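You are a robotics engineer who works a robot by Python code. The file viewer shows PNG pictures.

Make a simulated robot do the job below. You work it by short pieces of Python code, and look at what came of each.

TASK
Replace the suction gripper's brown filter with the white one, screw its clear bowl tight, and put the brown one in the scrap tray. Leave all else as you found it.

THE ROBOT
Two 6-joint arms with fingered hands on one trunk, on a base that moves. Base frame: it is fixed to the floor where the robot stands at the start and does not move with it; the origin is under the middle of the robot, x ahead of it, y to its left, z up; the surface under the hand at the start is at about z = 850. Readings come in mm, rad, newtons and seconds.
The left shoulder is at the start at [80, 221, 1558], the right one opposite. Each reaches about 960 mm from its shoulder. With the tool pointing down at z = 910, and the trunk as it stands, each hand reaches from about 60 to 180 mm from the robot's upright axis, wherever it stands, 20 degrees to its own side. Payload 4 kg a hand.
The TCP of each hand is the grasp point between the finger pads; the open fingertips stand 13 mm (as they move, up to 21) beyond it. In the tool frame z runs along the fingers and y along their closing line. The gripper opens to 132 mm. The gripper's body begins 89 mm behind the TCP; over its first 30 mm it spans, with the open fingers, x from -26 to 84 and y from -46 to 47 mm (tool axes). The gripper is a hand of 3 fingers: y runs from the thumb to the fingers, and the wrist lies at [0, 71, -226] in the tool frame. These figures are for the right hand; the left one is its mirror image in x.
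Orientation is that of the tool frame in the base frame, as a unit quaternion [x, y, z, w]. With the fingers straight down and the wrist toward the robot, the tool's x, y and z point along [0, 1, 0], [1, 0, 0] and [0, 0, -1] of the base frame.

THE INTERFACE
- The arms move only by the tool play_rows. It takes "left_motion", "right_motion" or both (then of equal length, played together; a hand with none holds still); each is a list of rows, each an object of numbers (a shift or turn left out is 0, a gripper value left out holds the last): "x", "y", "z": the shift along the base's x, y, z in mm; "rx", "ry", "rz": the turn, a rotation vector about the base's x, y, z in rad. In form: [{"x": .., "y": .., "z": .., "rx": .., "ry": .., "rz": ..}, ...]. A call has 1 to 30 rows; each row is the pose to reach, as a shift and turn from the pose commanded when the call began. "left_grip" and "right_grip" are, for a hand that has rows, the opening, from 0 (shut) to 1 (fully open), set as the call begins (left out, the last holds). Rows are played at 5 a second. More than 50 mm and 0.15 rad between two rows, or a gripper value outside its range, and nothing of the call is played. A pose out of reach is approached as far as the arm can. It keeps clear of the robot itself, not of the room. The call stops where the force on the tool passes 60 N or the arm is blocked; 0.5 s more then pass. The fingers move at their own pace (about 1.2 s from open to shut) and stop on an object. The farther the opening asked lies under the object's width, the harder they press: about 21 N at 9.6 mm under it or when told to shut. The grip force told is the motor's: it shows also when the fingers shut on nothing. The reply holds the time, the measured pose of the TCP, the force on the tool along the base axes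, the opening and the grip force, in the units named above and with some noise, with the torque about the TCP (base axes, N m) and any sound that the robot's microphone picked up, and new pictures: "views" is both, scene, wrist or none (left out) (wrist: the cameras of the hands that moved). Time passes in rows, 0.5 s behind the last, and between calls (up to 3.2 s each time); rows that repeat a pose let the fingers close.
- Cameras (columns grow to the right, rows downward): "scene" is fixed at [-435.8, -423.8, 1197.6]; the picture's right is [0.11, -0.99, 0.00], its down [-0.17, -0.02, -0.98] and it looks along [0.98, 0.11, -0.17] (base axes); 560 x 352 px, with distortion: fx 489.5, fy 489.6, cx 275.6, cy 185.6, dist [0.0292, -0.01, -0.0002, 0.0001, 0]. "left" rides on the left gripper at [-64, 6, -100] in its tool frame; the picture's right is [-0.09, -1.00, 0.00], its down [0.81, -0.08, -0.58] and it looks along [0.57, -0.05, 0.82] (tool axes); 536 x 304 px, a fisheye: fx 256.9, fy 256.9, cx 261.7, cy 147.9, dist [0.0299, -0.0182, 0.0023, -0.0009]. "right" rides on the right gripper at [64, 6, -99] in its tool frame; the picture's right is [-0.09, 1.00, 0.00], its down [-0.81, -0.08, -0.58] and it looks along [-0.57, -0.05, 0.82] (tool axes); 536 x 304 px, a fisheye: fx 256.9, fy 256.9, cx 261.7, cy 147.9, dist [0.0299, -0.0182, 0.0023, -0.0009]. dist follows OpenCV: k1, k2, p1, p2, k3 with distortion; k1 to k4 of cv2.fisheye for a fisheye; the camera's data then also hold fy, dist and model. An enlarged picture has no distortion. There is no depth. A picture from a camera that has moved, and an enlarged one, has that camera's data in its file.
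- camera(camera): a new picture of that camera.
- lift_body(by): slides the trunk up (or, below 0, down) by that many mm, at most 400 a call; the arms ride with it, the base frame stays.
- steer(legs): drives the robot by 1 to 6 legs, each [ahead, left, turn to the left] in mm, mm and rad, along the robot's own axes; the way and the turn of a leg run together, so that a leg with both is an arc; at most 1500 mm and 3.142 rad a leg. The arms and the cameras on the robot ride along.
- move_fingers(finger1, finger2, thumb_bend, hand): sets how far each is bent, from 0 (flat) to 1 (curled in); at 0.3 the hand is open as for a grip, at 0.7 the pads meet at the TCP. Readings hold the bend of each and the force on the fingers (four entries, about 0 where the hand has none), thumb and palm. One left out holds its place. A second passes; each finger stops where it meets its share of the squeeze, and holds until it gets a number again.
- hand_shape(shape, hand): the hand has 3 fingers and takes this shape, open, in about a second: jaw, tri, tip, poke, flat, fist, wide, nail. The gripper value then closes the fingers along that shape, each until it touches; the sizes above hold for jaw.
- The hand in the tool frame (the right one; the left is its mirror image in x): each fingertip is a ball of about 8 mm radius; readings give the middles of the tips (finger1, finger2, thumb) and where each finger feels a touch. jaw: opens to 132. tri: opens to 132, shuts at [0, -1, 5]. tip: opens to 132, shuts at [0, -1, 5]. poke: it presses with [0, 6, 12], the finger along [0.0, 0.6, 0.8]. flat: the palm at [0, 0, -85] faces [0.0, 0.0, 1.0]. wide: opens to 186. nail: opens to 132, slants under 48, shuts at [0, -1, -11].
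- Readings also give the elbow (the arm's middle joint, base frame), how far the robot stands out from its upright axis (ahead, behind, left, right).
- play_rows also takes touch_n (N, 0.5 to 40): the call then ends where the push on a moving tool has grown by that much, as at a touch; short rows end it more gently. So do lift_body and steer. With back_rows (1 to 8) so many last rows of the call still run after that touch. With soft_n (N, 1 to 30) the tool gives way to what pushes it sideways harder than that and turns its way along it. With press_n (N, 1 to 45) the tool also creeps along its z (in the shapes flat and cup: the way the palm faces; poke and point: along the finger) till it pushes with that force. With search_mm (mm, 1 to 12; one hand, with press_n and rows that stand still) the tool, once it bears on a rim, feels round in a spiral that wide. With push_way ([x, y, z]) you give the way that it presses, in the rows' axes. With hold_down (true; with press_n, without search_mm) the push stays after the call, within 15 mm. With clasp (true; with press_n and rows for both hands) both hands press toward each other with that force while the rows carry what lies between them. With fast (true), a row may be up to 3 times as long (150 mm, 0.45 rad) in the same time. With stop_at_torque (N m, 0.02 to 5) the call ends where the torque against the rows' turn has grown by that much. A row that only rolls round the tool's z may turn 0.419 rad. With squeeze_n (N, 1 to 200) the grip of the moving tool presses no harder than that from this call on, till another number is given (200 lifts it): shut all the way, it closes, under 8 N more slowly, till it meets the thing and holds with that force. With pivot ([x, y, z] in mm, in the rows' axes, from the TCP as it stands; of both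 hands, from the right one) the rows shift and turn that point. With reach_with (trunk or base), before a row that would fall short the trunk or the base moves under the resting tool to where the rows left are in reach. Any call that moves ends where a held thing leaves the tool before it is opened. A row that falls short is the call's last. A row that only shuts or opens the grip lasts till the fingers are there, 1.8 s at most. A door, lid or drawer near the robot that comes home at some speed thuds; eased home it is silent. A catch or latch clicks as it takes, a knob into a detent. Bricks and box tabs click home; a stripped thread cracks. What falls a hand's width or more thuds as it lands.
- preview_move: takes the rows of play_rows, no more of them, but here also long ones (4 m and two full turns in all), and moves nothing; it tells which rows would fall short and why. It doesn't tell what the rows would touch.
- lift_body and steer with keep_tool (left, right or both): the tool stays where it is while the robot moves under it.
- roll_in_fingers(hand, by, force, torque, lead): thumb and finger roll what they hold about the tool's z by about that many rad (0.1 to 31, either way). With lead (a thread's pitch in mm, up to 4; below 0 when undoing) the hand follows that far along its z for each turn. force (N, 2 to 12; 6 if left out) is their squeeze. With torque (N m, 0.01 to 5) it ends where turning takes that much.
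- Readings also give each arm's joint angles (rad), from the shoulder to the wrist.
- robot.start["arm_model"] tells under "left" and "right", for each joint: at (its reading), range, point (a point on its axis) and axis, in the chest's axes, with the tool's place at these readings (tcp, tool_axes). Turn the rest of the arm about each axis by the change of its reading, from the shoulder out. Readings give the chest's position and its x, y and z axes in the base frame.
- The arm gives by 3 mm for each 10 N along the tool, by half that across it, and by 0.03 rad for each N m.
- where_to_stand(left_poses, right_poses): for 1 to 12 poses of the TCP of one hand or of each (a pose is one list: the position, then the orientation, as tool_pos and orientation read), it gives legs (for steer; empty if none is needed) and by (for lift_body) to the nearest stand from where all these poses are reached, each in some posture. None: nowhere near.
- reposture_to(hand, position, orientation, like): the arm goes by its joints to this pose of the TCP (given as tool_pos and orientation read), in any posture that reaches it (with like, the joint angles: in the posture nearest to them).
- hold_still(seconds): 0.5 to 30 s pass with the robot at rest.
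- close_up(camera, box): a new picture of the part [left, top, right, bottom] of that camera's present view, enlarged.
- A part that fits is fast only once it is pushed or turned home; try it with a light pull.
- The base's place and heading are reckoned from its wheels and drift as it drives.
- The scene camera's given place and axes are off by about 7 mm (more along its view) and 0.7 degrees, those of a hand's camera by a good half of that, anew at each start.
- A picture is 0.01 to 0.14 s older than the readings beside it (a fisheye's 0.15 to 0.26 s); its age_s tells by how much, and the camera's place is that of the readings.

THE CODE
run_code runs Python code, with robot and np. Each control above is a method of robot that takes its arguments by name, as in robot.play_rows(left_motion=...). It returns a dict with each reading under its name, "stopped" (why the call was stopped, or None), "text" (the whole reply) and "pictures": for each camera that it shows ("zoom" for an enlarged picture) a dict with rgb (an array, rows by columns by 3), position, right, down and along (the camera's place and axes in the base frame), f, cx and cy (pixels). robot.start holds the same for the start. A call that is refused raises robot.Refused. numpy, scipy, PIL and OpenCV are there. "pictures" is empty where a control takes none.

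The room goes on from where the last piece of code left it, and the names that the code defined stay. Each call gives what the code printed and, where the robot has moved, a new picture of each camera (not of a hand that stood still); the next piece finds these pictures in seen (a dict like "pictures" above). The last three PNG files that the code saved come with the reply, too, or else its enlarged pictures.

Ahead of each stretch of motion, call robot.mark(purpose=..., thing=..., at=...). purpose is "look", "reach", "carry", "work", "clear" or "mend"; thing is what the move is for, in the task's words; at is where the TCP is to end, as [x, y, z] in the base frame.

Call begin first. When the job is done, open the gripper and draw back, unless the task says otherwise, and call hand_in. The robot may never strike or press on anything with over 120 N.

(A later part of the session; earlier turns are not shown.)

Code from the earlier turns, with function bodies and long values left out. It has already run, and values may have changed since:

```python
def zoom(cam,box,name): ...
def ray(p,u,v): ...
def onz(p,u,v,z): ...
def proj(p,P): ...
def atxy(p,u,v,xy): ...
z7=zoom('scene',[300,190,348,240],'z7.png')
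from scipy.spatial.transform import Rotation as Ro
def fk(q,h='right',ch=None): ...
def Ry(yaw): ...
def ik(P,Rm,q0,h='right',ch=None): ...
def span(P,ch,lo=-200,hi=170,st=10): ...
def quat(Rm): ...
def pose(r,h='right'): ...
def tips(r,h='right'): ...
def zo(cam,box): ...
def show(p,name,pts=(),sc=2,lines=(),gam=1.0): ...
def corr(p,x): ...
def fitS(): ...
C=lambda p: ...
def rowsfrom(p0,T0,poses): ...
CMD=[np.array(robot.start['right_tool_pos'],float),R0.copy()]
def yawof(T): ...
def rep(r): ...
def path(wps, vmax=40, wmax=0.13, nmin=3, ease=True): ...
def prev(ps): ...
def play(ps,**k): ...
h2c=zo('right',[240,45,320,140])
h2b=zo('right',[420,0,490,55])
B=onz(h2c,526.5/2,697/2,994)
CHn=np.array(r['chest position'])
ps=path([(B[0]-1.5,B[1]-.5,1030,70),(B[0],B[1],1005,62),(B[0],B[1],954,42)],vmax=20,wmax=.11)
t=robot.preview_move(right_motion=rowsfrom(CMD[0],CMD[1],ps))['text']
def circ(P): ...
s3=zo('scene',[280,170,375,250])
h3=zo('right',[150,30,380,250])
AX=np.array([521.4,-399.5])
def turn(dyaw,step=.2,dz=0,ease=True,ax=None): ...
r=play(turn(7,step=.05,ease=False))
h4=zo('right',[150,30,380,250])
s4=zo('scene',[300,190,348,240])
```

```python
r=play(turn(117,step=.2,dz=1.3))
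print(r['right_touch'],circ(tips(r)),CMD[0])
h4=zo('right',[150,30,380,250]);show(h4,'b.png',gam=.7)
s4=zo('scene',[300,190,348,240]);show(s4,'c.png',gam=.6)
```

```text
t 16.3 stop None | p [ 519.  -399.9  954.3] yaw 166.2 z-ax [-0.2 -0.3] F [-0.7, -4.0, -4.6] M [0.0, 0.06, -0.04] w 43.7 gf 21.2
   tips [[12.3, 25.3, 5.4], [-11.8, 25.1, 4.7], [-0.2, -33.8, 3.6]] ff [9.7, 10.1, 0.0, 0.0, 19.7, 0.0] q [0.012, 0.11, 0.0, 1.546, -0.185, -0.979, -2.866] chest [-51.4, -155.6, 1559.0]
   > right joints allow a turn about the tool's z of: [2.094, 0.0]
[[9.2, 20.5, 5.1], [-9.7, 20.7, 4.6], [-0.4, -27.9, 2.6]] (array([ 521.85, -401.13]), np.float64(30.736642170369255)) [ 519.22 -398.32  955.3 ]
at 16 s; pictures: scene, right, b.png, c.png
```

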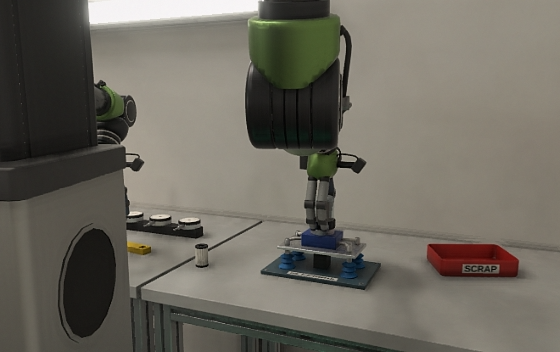

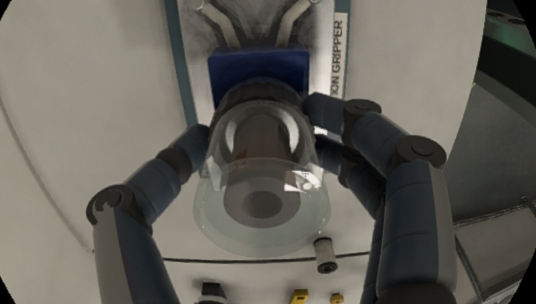

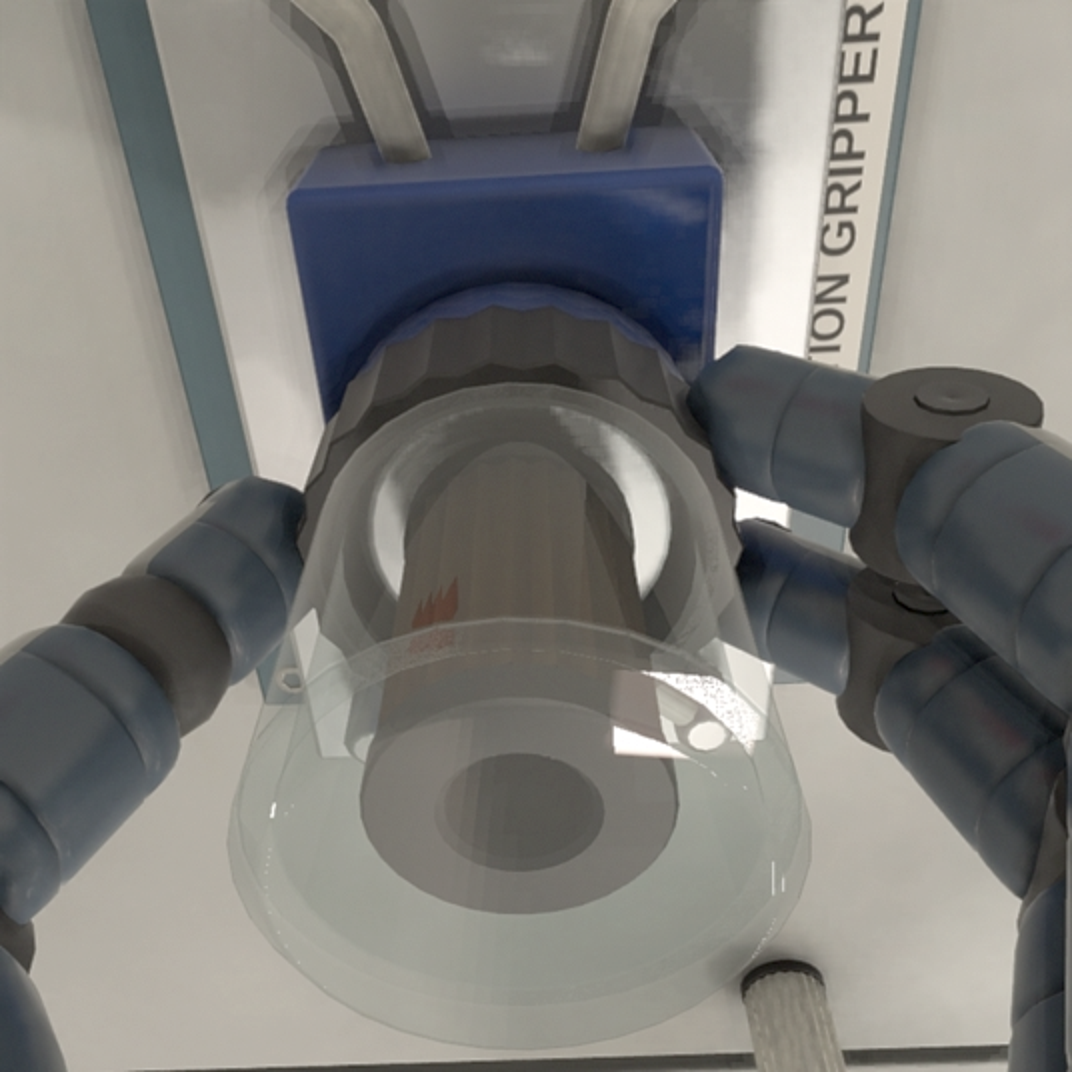

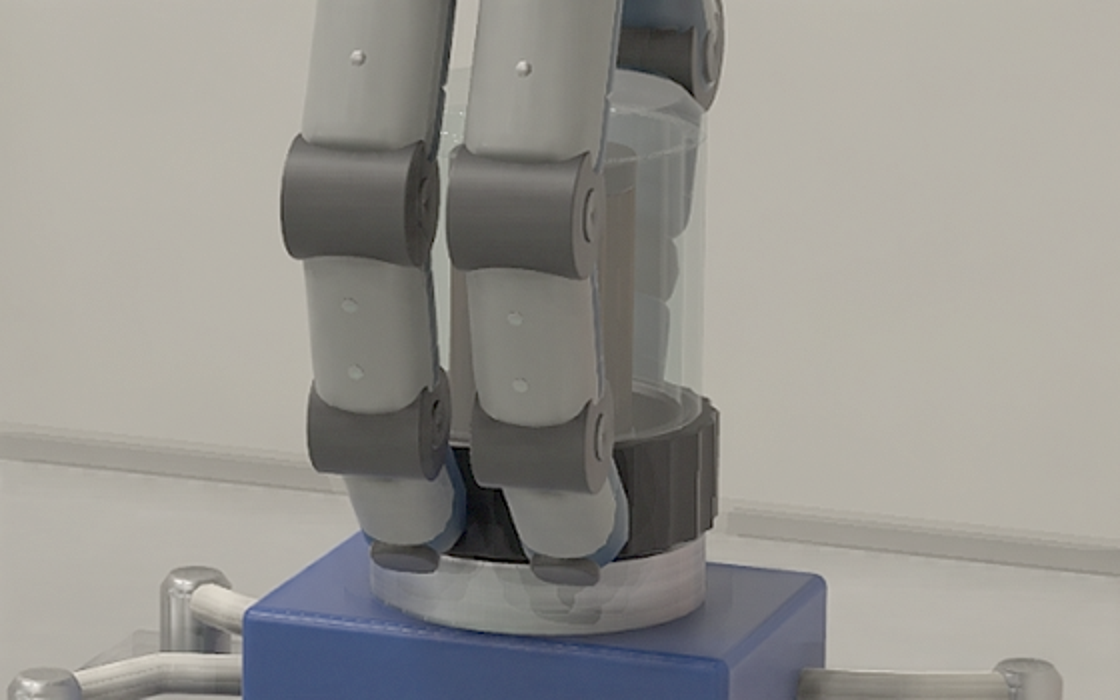

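```python
AX=np.array([521.3,-400.0]);OFF=np.array([0.2,-2.5])
def at(yaw,z,ax=None,off=None):
    ax=AX if ax is None else ax;off=OFF if off is None else off
    T=Ry(np.radians(yaw));return np.r_[ax-(T@np.r_[off,0])[:2],z],T
def sweep(y1,z1,step=.2,ax=None):
    y0=yawof(CMD[1]);y0=y0+360 if y0<-90 else y0
    z0=CMD[0][2];n=max(2,int(np.ceil(abs(np.radians(y1-y0))/step))+1);w=np.ones(n)
    if n>3: w[0]=w[-1]=.5
    u=np.cumsum(w)/w.sum();e0=CMD[0]-at(y0,z0,ax)[0];o=[]
    for s in u:
        P,T=at(y0+s*(y1-y0),z0+s*(z1-z0),ax);o.append((P+e0*(1-s),T))
    return o
def hold(n=1): return [(CMD[0].copy(),CMD[1].copy())]*n
TURNED=124
def stroke(zg,y0=47,y1=168,dz=2.2):
    global TURNED
    robot.mark(purpose='work',thing='clear bowl',at=list(at(y1,zg+dz)[0]))
    r=play(hold()+sweep(y0,zg,.33),right_grip=.5)
    if r['stopped']: return r
    r=play(hold()+sweep(y1,zg+dz,.22),right_grip=0);TURNED+=y1-y0
    print('turned',TURNED,CMD[0],circ(tips(r)));return r
r=stroke(958.5)
h4=zo('right',[150,30,380,250]);show(h4,'b.png',gam=.7)
s4=zo('scene',[300,190,348,240]);show(s4,'c.png',gam=.6)
```

```text
t 20.5 stop None | p [ 522.9 -399.8  960.5] yaw 46.9 z-ax [ 0.06 -0.15] F [0.9, 0.7, -0.4] M [0.01, -0.02, -0.02] w 65.4 gf 0.1
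   tips [[12.4, 40.2, 4.0], [-12.0, 41.4, 4.8], [-0.2, -41.6, 4.7]] ff [0.0, 0.0, 0.1, 0.0, 0.0, 0.1] q [-0.054, 0.473, 0.0, 1.051, -0.518, -2.007, -0.873] chest [-50.6, -154.5, 1557.6]
   > right joints allow a turn about the tool's z of: [0.0, -2.094]
t 24.6 stop None | p [ 518.9 -399.6  958.9] yaw 168.1 z-ax [-0.18 -0.14] F [3.5, 0.7, -3.8] M [0.01, 0.02, -0.02] w 42.6 gf 21.4
   tips [[12.5, 25.1, 5.0], [-11.9, 25.3, 5.1], [0.3, -34.3, 4.4]] ff [9.3, 9.9, 0.0, 0.0, 22.5, 0.0] q [0.019, 0.108, 0.0, 1.567, -0.145, -0.991, -2.918] chest [-49.9, -155.3, 1557.7]
   > right joints allow a turn about the tool's z of: [2.094, 0.0]
turned 245 [ 518.9  -399.28  960.7 ] (array([ 522.1 , -400.36]), np.float64(31.002368207495465))
at 25 s; pictures: scene, right, b.png, c.png
```

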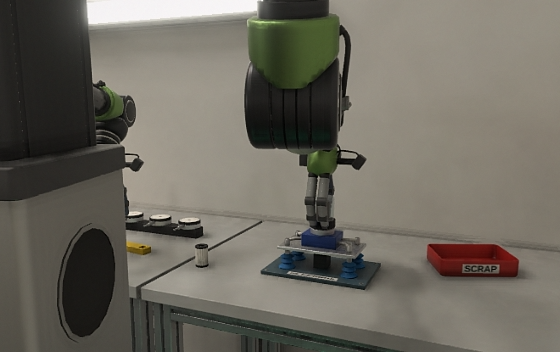

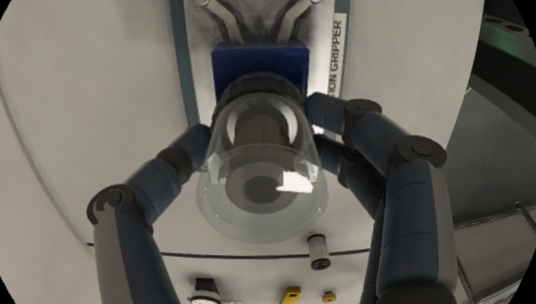

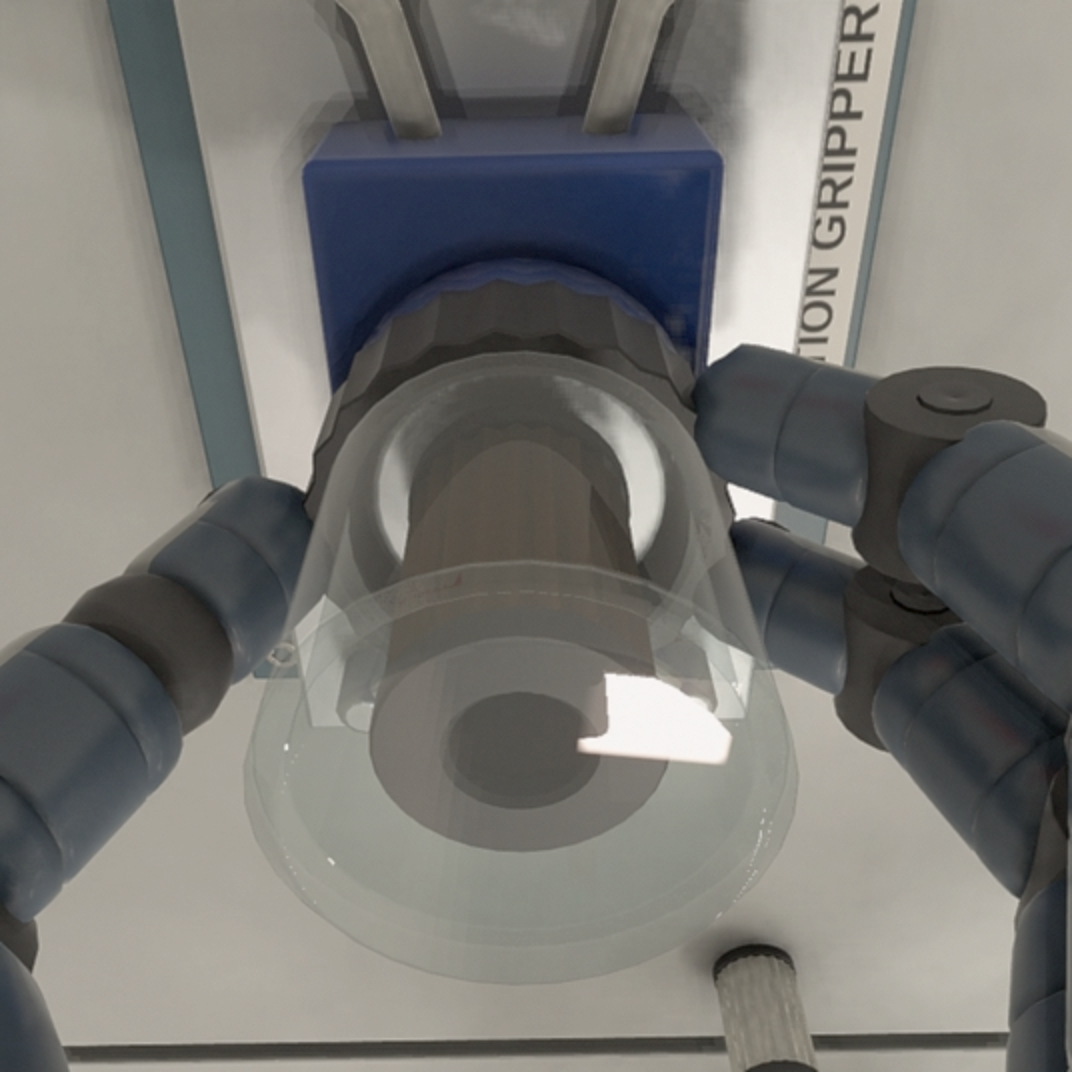

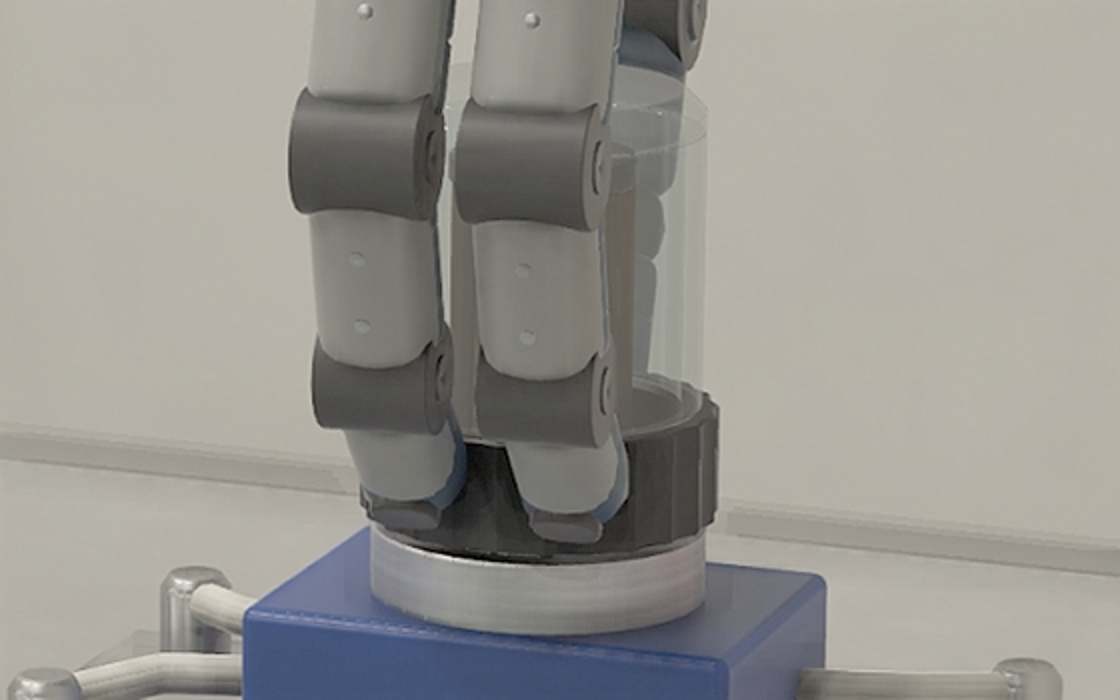

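```python
AX=np.array([521.5,-400.0]);zg=958.5
for k in range(2):
    zg+=.6
    r=stroke(zg,y0=48,dz=2.2)
    if r['stopped'] or r['right_force'][2]>-2: break
h4=zo('right',[150,30,380,250]);show(h4,'b.png',gam=.7)
s4=zo('scene',[300,190,348,240]);show(s4,'c.png',gam=.6)
```

```text
t 29.0 stop None | p [ 523.3 -398.9  958.9] yaw 48.1 z-ax [ 0.11 -0.04] F [1.0, -0.2, -0.6] M [-0.01, -0.02, 0.02] w 66.2 gf 0.0
   tips [[11.6, 40.2, 6.9], [-12.4, 40.6, 5.1], [-0.5, -43.2, 4.0]] ff [0.0, 0.0, 0.2, 0.0, 0.1, 0.0] q [-0.056, 0.471, 0.0, 1.051, -0.524, -1.997, -0.885] chest [-50.6, -154.6, 1557.0]
   > right joints allow a turn about the tool's z of: [0.0, -2.094]
t 32.9 stop None | p [ 516.8 -399.3  958.7] yaw 167.9 z-ax [-0.09 -0.07] F [-1.1, -0.1, -4.8] M [0.0, 0.06, -0.03] w 42.0 gf 21.1
   tips [[12.2, 24.1, 5.9], [-11.7, 24.1, 5.1], [-0.5, -35.2, 3.8]] ff [11.6, 9.7, 0.1, 0.0, 19.1, 0.0] q [0.017, 0.106, 0.0, 1.567, -0.148, -0.988, -2.915] chest [-50.6, -155.1, 1557.0]
   > right joints allow a turn about the tool's z of: [2.094, 0.0]
turned 365 [ 519.1  -399.28  961.3 ] (array([ 520.99, -400.46]), np.float64(30.85960923688547))
t 36.9 stop None | p [ 523.5 -398.8  959.8] yaw 48.1 z-ax [ 0.28 -0.23] F [-0.5, -0.2, 0.2] M [-0.01, 0.0, 0.0] w 65.7 gf 0.1
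   tips [[12.2, 41.2, 5.2], [-12.0, 41.1, 4.8], [0.0, -42.1, 5.2]] ff [0.1, 0.1, 0.1, 0.1, 0.0, 0.0] q [-0.056, 0.468, 0.0, 1.059, -0.524, -2.002, -0.883] chest [-50.5, -154.7, 1557.0]
   > right joints allow a turn about the tool's z of: [0.0, -2.094]
t 41.0 stop None | p [ 518.7 -398.9  961.3] yaw 167.7 z-ax [ 0.05 -0.25] F [2.9, -1.9, -2.4] M [-0.01, 0.05, -0.05] w 43.3 gf 20.7
   tips [[11.6, 25.5, 4.8], [-12.0, 24.0, 4.9], [0.2, -33.6, 2.8]] ff [9.2, 10.0, 0.1, 0.0, 20.9, 0.1] q [0.017, 0.106, 0.0, 1.571, -0.152, -0.99, -2.911] chest [-51.4, -154.6, 1558.0]
   > right joints allow a turn about the tool's z of: [2.094, 0.0]
turned 485 [ 519.1  -399.28  961.9 ] (array([ 521.51, -401.15]), np.float64(30.413253749443516))
at 41 s; pictures: scene, b.png, c.png
```

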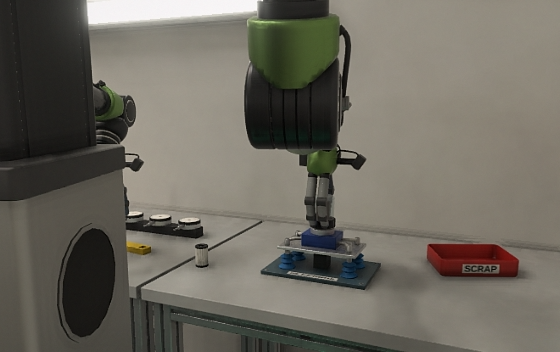

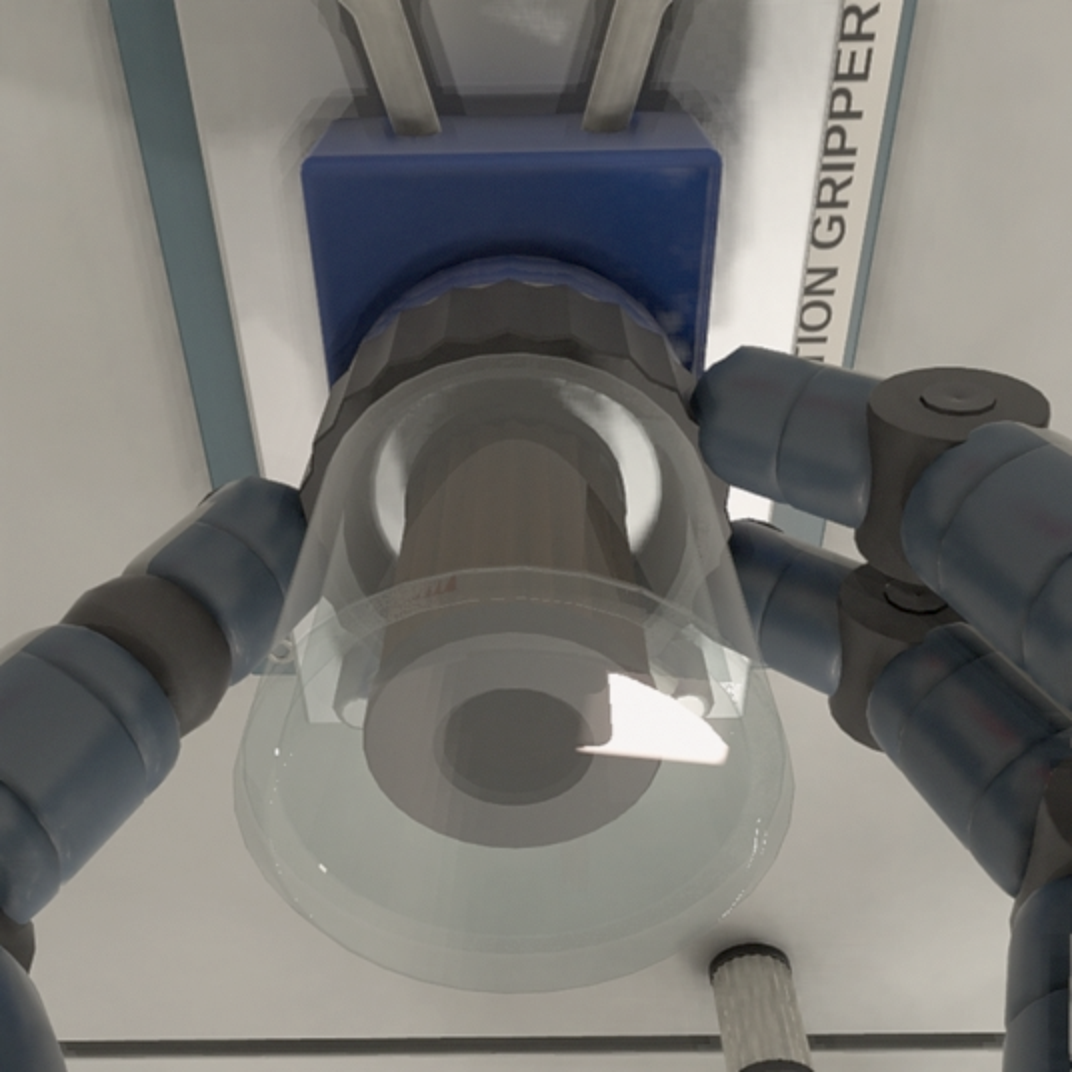

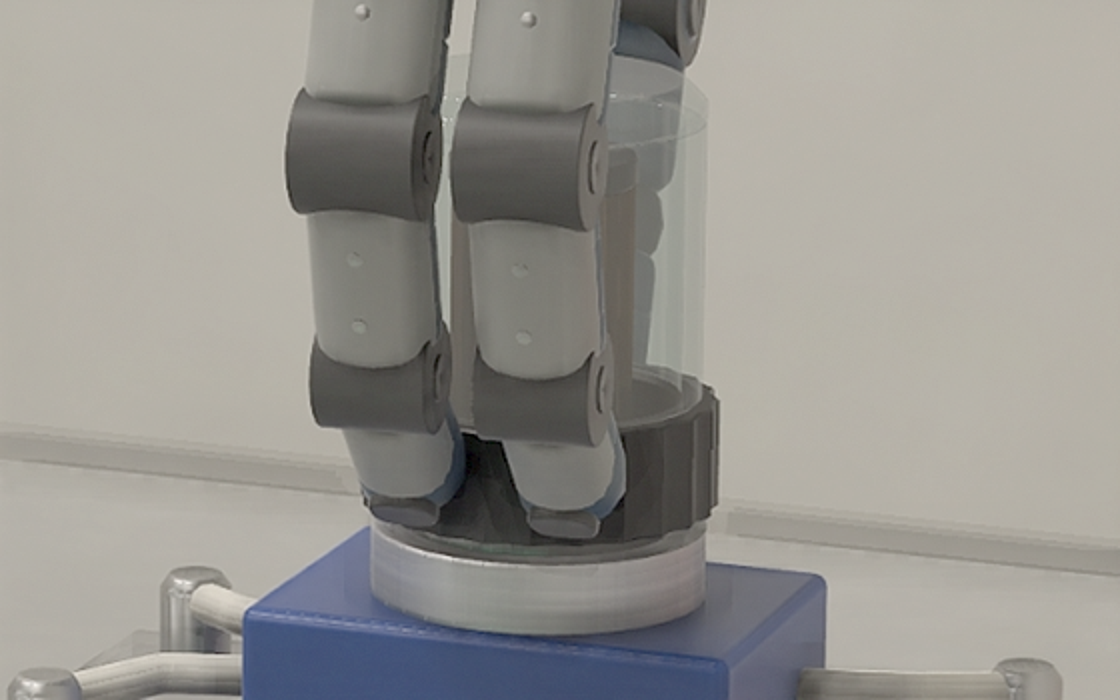

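```python
AX=np.array([521.5,-400.3])
for k in range(2):
    zg+=.7
    r=stroke(zg,y0=49,dz=2.6)
    if r['stopped'] or r['right_force'][2]>-2: break
h4=zo('right',[150,30,380,250]);show(h4,'b.png',gam=.7)
s4=zo('scene',[300,190,348,240]);show(s4,'c.png',gam=.6)
```

```text
t 44.1 stop None | p [ 524.  -398.8  959.7] yaw 48.9 z-ax [ 0.21 -0.08] F [0.6, -0.5, -1.1] M [0.0, 0.04, 0.01] w 65.6 gf 0.1
   tips [[11.9, 40.1, 4.0], [-11.2, 40.9, 5.1], [0.0, -42.1, 5.2]] ff [0.0, 0.1, 0.1, 0.1, 0.0, 0.0] q [-0.058, 0.466, 0.0, 1.065, -0.531, -1.995, -0.901] chest [-50.9, -154.9, 1558.1]
   > right joints allow a turn about the tool's z of: [0.0, -2.094]
t 48.1 stop None | p [ 518.5 -399.1  961.7] yaw 168.0 z-ax [-0.14  0.18] F [-0.5, 0.2, -3.4] M [-0.02, 0.07, -0.02] w 43.0 gf 20.6
   tips [[12.7, 25.8, 5.1], [-12.5, 23.9, 4.9], [0.8, -33.8, 3.0]] ff [9.9, 9.6, 0.0, 0.1, 19.0, 0.1] q [0.021, 0.11, 0.0, 1.569, -0.138, -0.995, -2.92] chest [-50.7, -155.4, 1558.1]
   > right joints allow a turn about the tool's z of: [2.094, 0.0]
turned 604 [ 519.1  -399.58  963.  ] (array([ 521.06, -401.89]), np.float64(30.74204783732348))
t 51.3 stop None | p [ 522.1 -399.2  961.1] yaw 49.0 z-ax [ 0.21 -0.08] F [0.4, 0.1, -0.1] M [0.0, -0.03, -0.01] w 65.6 gf 0.1
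   tips [[12.5, 41.0, 4.6], [-12.0, 41.0, 4.9], [-0.5, -42.3, 3.7]] ff [0.0, 0.1, 0.1, 0.0, 0.0, 0.0] q [-0.058, 0.461, 0.0, 1.072, -0.536, -1.998, -0.908] chest [-51.1, -154.9, 1558.1]
   > right joints allow a turn about the tool's z of: [0.0, -2.094]
t 55.0 stop None | p [ 519.4 -399.5  962.5] yaw 168.2 z-ax [ 0.04 -0.41] F [2.9, -1.4, -4.2] M [0.05, 0.02, -0.05] w 42.4 gf 21.2
   tips [[12.5, 26.4, 5.4], [-11.7, 25.2, 5.1], [-0.5, -32.8, 2.8]] ff [10.0, 10.1, 0.0, 0.0, 21.4, 0.0] q [0.017, 0.108, 0.0, 1.573, -0.148, -0.991, -2.92] chest [-50.9, -154.0, 1558.0]
   > right joints allow a turn about the tool's z of: [2.094, 0.0]
turned 723 [ 519.1  -399.58  963.7 ] (array([ 521.26, -401.76]), np.float64(30.60813121137612))
at 55 s; pictures: scene, b.png, c.png
```

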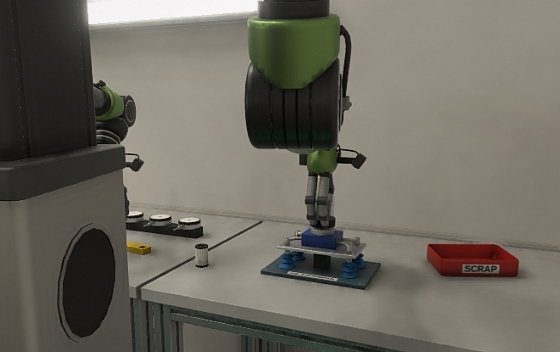

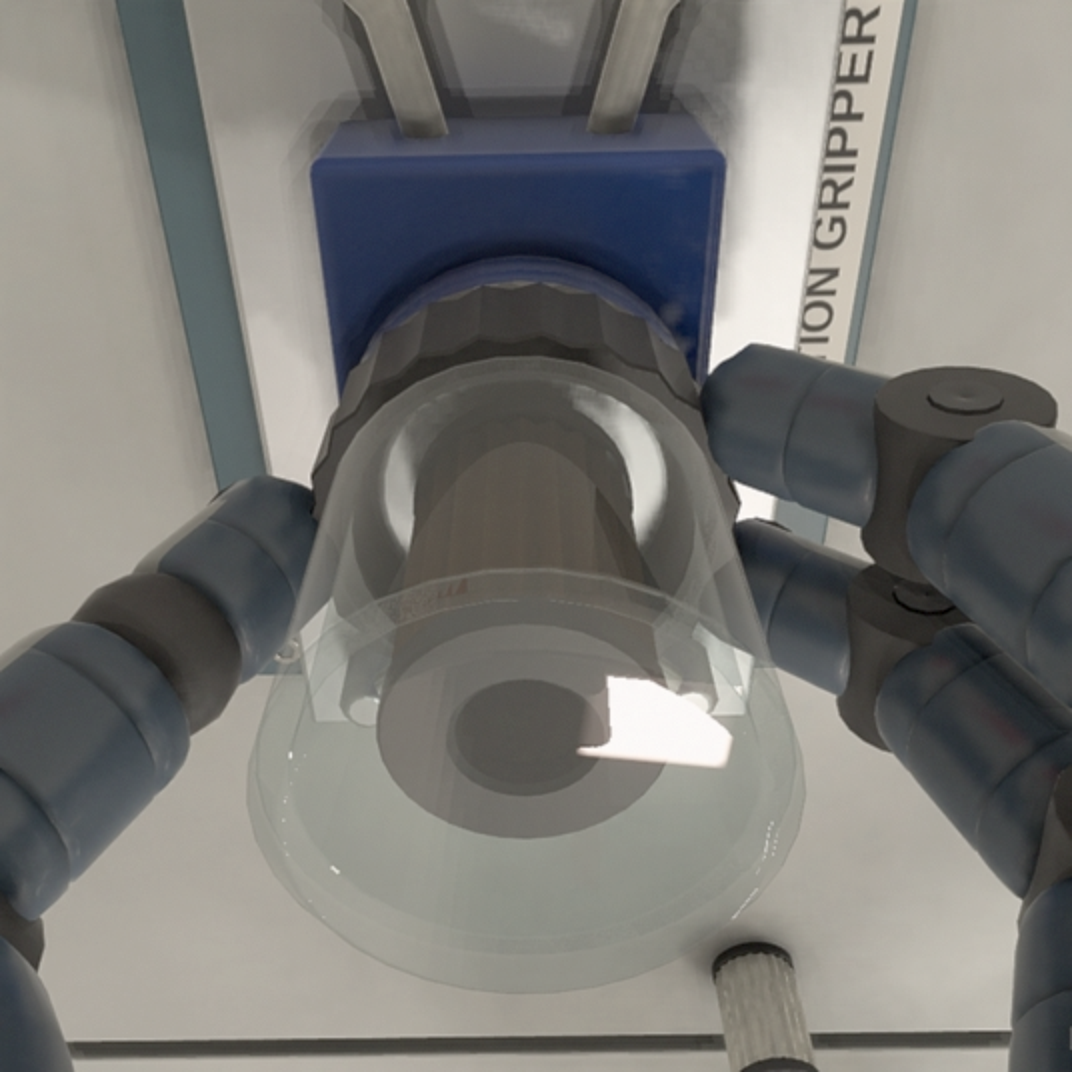

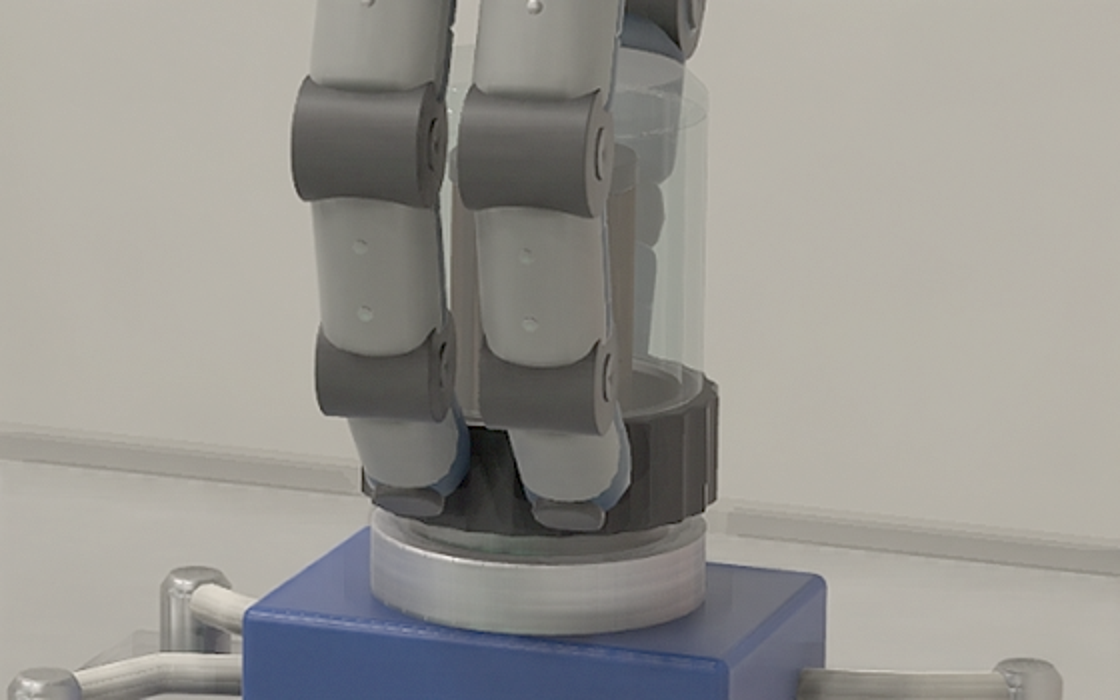

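```python
AX=np.array([521.5,-400.5])
for k in range(2):
    zg+=.67
    r=stroke(zg,y0=49,dz=2.6)
    if r['stopped'] or r['right_force'][2]>-2: break
h4=zo('right',[150,30,380,250]);show(h4,'b.png',gam=.7)
s4=zo('scene',[300,190,348,240]);show(s4,'c.png',gam=.6)
```

```text
t 59.0 stop None | p [ 523.9 -399.7  962.6] yaw 49.1 z-ax [-0.12 -0.32] F [-0.9, -0.4, -0.7] M [0.01, -0.01, -0.01] w 65.8 gf 0.1
   tips [[12.2, 41.5, 4.7], [-12.1, 39.7, 5.1], [0.6, -42.8, 4.5]] ff [0.1, 0.1, 0.1, 0.1, 0.0, 0.0] q [-0.058, 0.468, 0.0, 1.066, -0.538, -2.002, -0.911] chest [-51.4, -154.2, 1558.4]
   > right joints allow a turn about the tool's z of: [0.0, -2.094]
t 63.0 stop None | p [ 518.8 -399.5  962.6] yaw 167.8 z-ax [-0.07  0.09] F [2.7, 1.0, -2.7] M [0.04, 0.06, -0.02] w 41.8 gf 20.9
   tips [[11.7, 26.1, 5.2], [-12.4, 25.1, 4.9], [-0.8, -33.2, 3.5]] ff [10.0, 10.4, 0.0, 0.0, 21.2, 0.0] q [0.021, 0.11, 0.0, 1.574, -0.145, -0.998, -2.916] chest [-51.2, -154.5, 1558.4]
   > right joints allow a turn about the tool's z of: [2.094, 0.0]
turned 842 [ 519.1  -399.78  964.37] (array([ 521.14, -400.84]), np.float64(30.67000066519523))
t 66.2 stop None | p [ 521.5 -397.9  962.5] yaw 48.9 z-ax [ 0.07 -0.15] F [-0.1, 0.2, 0.0] M [-0.02, 0.0, 0.01] w 66.0 gf 0.0
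   tips [[12.0, 41.5, 6.3], [-12.0, 40.6, 5.0], [-0.5, -42.4, 4.0]] ff [0.1, 0.0, 0.0, 0.0, 0.0, 0.1] q [-0.058, 0.463, 0.0, 1.077, -0.536, -2.004, -0.908] chest [-51.4, -154.2, 1558.4]
   > right joints allow a turn about the tool's z of: [0.0, -2.094]
t 70.2 stop None | p [ 519.5 -399.4  964.1] yaw 168.0 z-ax [ 0.16 -0.02] F [0.8, -2.7, -1.7] M [-0.02, 0.07, -0.07] w 41.0 gf 21.3
   tips [[12.0, 26.3, 4.9], [-12.9, 26.2, 5.1], [-0.2, -32.6, 4.3]] ff [11.2, 10.1, 0.0, 0.0, 21.0, 0.1] q [0.021, 0.108, 0.0, 1.578, -0.145, -0.995, -2.918] chest [-51.8, -153.9, 1558.8]
   > right joints allow a turn about the tool's z of: [2.094, 0.0]
turned 961 [ 519.1  -399.78  965.04] (array([ 521.4 , -399.46]), np.float64(30.741158982731104))
at 70 s; pictures: scene, b.png, c.png
```

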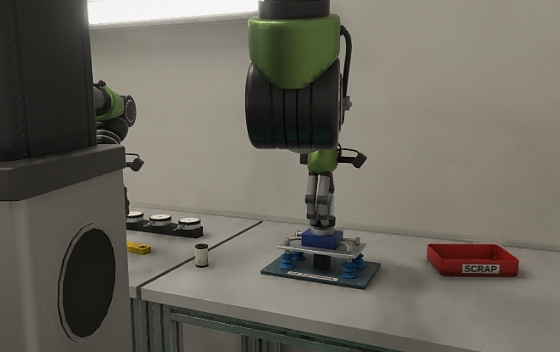

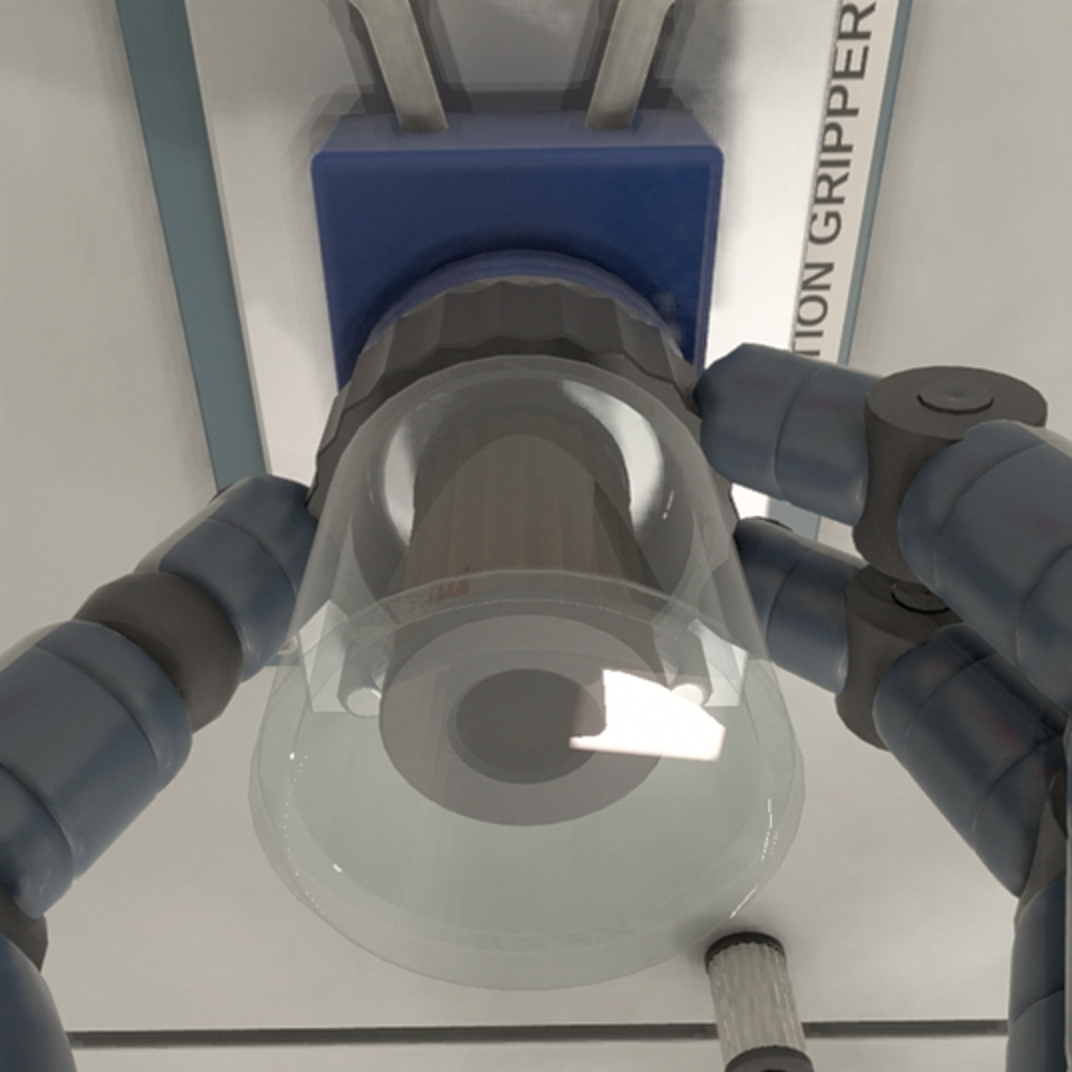

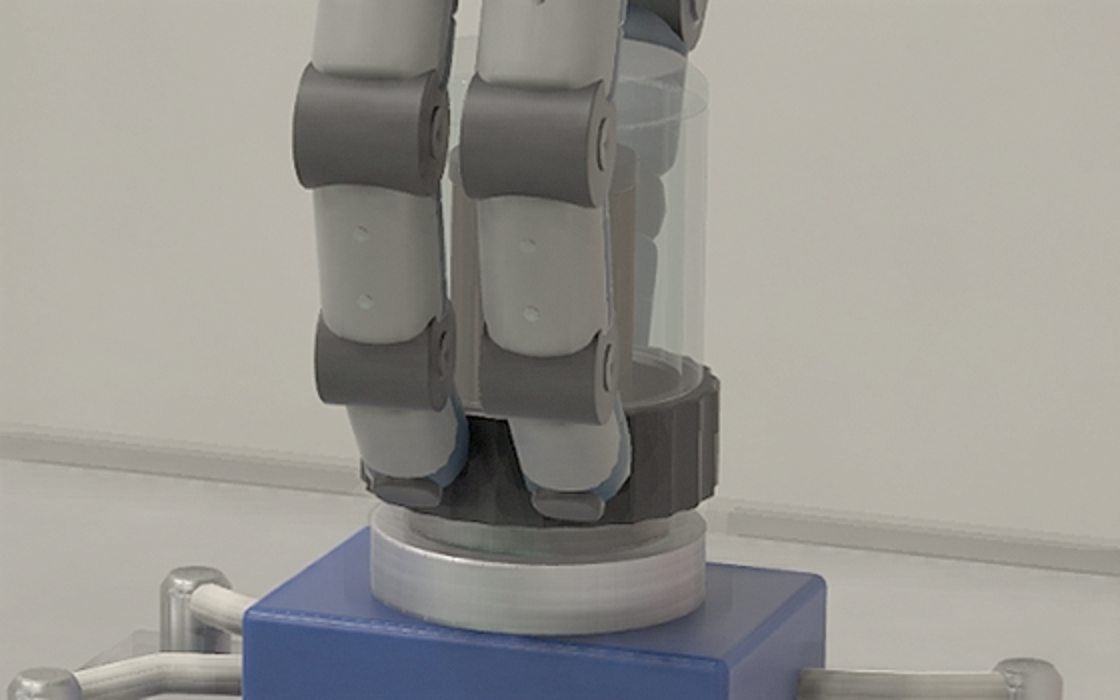

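```python
def up(dz,step=2):
    n=max(1,int(np.ceil(abs(dz)/step)));return [(CMD[0]+[0,0,dz*(i+1)/n],CMD[1]) for i in range(n)]
robot.mark(purpose='work',thing='clear bowl',at=list(CMD[0]+[0,0,8]))
r=play(up(8,1.3),touch_n=4)
s4=zo('scene',[300,190,348,240]);show(s4,'c.png',gam=.6)
```

```text
t 71.3 stop stopped in row 3 (right hand): the force on the tool changed by as much as was asked; the commanded pose now lies on the row's line, as far along as the tool got | p [ 519.5 -399.4  964. ] yaw 167.8 z-ax [0. 0.] F [3.0, -1.5, -0.5] M [-0.01, 0.07, -0.03] w 41.0 gf 21.1
   tips [[12.0, 26.3, 4.9], [-11.1, 25.1, 4.8], [-0.2, -32.6, 4.3]] ff [10.6, 10.3, 0.0, 0.0, 21.5, 0.1] q [0.021, 0.108, 0.0, 1.576, -0.143, -0.997, -2.918] chest [-51.7, -153.8, 1558.9]
   > right joints allow a turn about the tool's z of: [2.094, 0.0]
   > stopped in row 3 (right hand): the force on the tool changed by as much as was asked; the commanded pose now lies on the row's line, as far along as the tool got
at 71 s; pictures: scene, c.png
```

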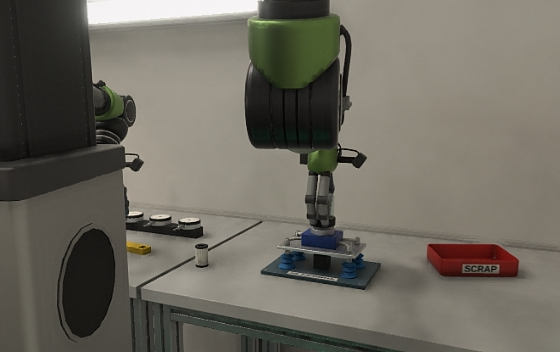

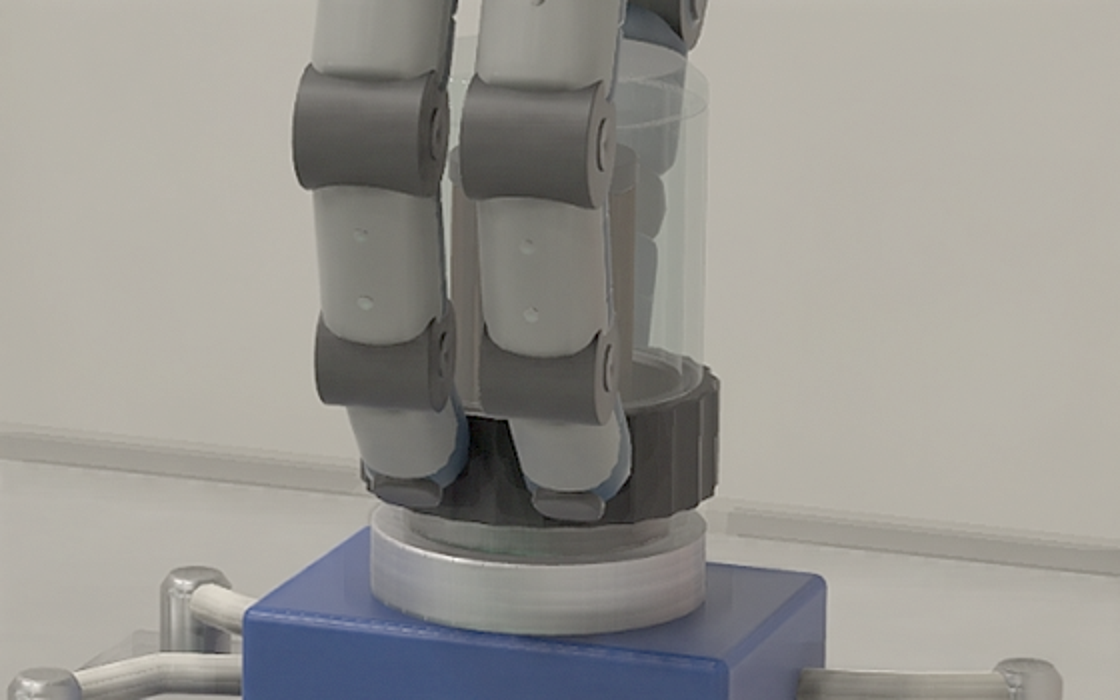

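```python
CMD[0],CMD[1]=at(168,964.4)
for k in range(2):
    zg+=.67
    r=stroke(zg,y0=49.5,dz=3.2)
    if r['stopped'] or r['right_force'][2]>-2: break
h4=zo('right',[150,30,380,250]);show(h4,'b.png',gam=.7)
s4=zo('scene',[300,190,348,240]);show(s4,'c.png',gam=.6)
```

```text
t 74.6 stop None | p [ 522.2 -399.   964.2] yaw 49.4 z-ax [0. 0.] F [-0.8, 0.2, 1.1] M [0.02, -0.01, -0.01] w 66.4 gf 0.1
   tips [[11.8, 40.6, 6.6], [-12.3, 40.4, 6.1], [0.3, -41.6, 4.3]] ff [0.0, 0.1, 0.1, 0.1, 0.0, 0.0] q [-0.058, 0.461, 0.0, 1.08, -0.538, -2.004, -0.916] chest [-51.3, -153.5, 1557.8]
   > right joints allow a turn about the tool's z of: [0.0, -2.094]
t 78.6 stop None | p [ 517.9 -401.1  965.1] yaw 168.2 z-ax [ 0.07 -0.09] F [3.5, -0.5, -5.7] M [0.03, 0.05, -0.08] w 41.7 gf 21.0
   tips [[12.0, 25.4, 4.9], [-11.6, 26.3, 5.4], [-0.1, -33.2, 3.4]] ff [9.5, 9.8, 0.1, 0.0, 21.8, 0.0] q [0.021, 0.106, 0.0, 1.581, -0.14, -0.998, -2.927] chest [-48.4, -155.4, 1556.5]
   > right joints allow a turn about the tool's z of: [1.92, 0.0]
turned 1079.5 [ 519.1  -399.78  966.31] (array([ 520.52, -400.75]), np.float64(30.71890472344145))
t 82.6 stop None | p [ 523.  -400.   962.1] yaw 49.4 z-ax [ 0.07 -0.15] F [-0.2, -0.2, 0.1] M [-0.02, -0.01, 0.02] w 65.6 gf 0.1
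   tips [[11.9, 40.6, 6.3], [-11.9, 39.6, 5.5], [0.5, -42.6, 3.6]] ff [0.1, 0.1, 0.1, 0.1, 0.0, 0.0] q [-0.058, 0.463, 0.0, 1.079, -0.539, -2.002, -0.916] chest [-50.9, -153.2, 1558.0]
   > right joints allow a turn about the tool's z of: [0.0, -2.094]
t 86.5 stop None | p [ 519.2 -400.9  966.8] yaw 168.0 z-ax [0. 0.] F [-0.5, 0.7, -0.4] M [-0.02, 0.03, -0.02] w 42.2 gf 20.7
   tips [[12.0, 25.9, 4.4], [-12.1, 25.8, 4.4], [0.4, -32.0, 3.5]] ff [10.8, 10.6, 0.0, 0.1, 20.5, 0.0] q [0.023, 0.108, 0.0, 1.585, -0.141, -1.002, -2.923] chest [-52.4, -153.9, 1558.0]
   > right joints allow a turn about the tool's z of: [1.92, 0.0]
turned 1198.0 [ 519.1  -399.78  966.98] (array([ 520.97, -401.34]), np.float64(30.181017168221775))
at 86 s; pictures: scene, right, b.png, c.png
```

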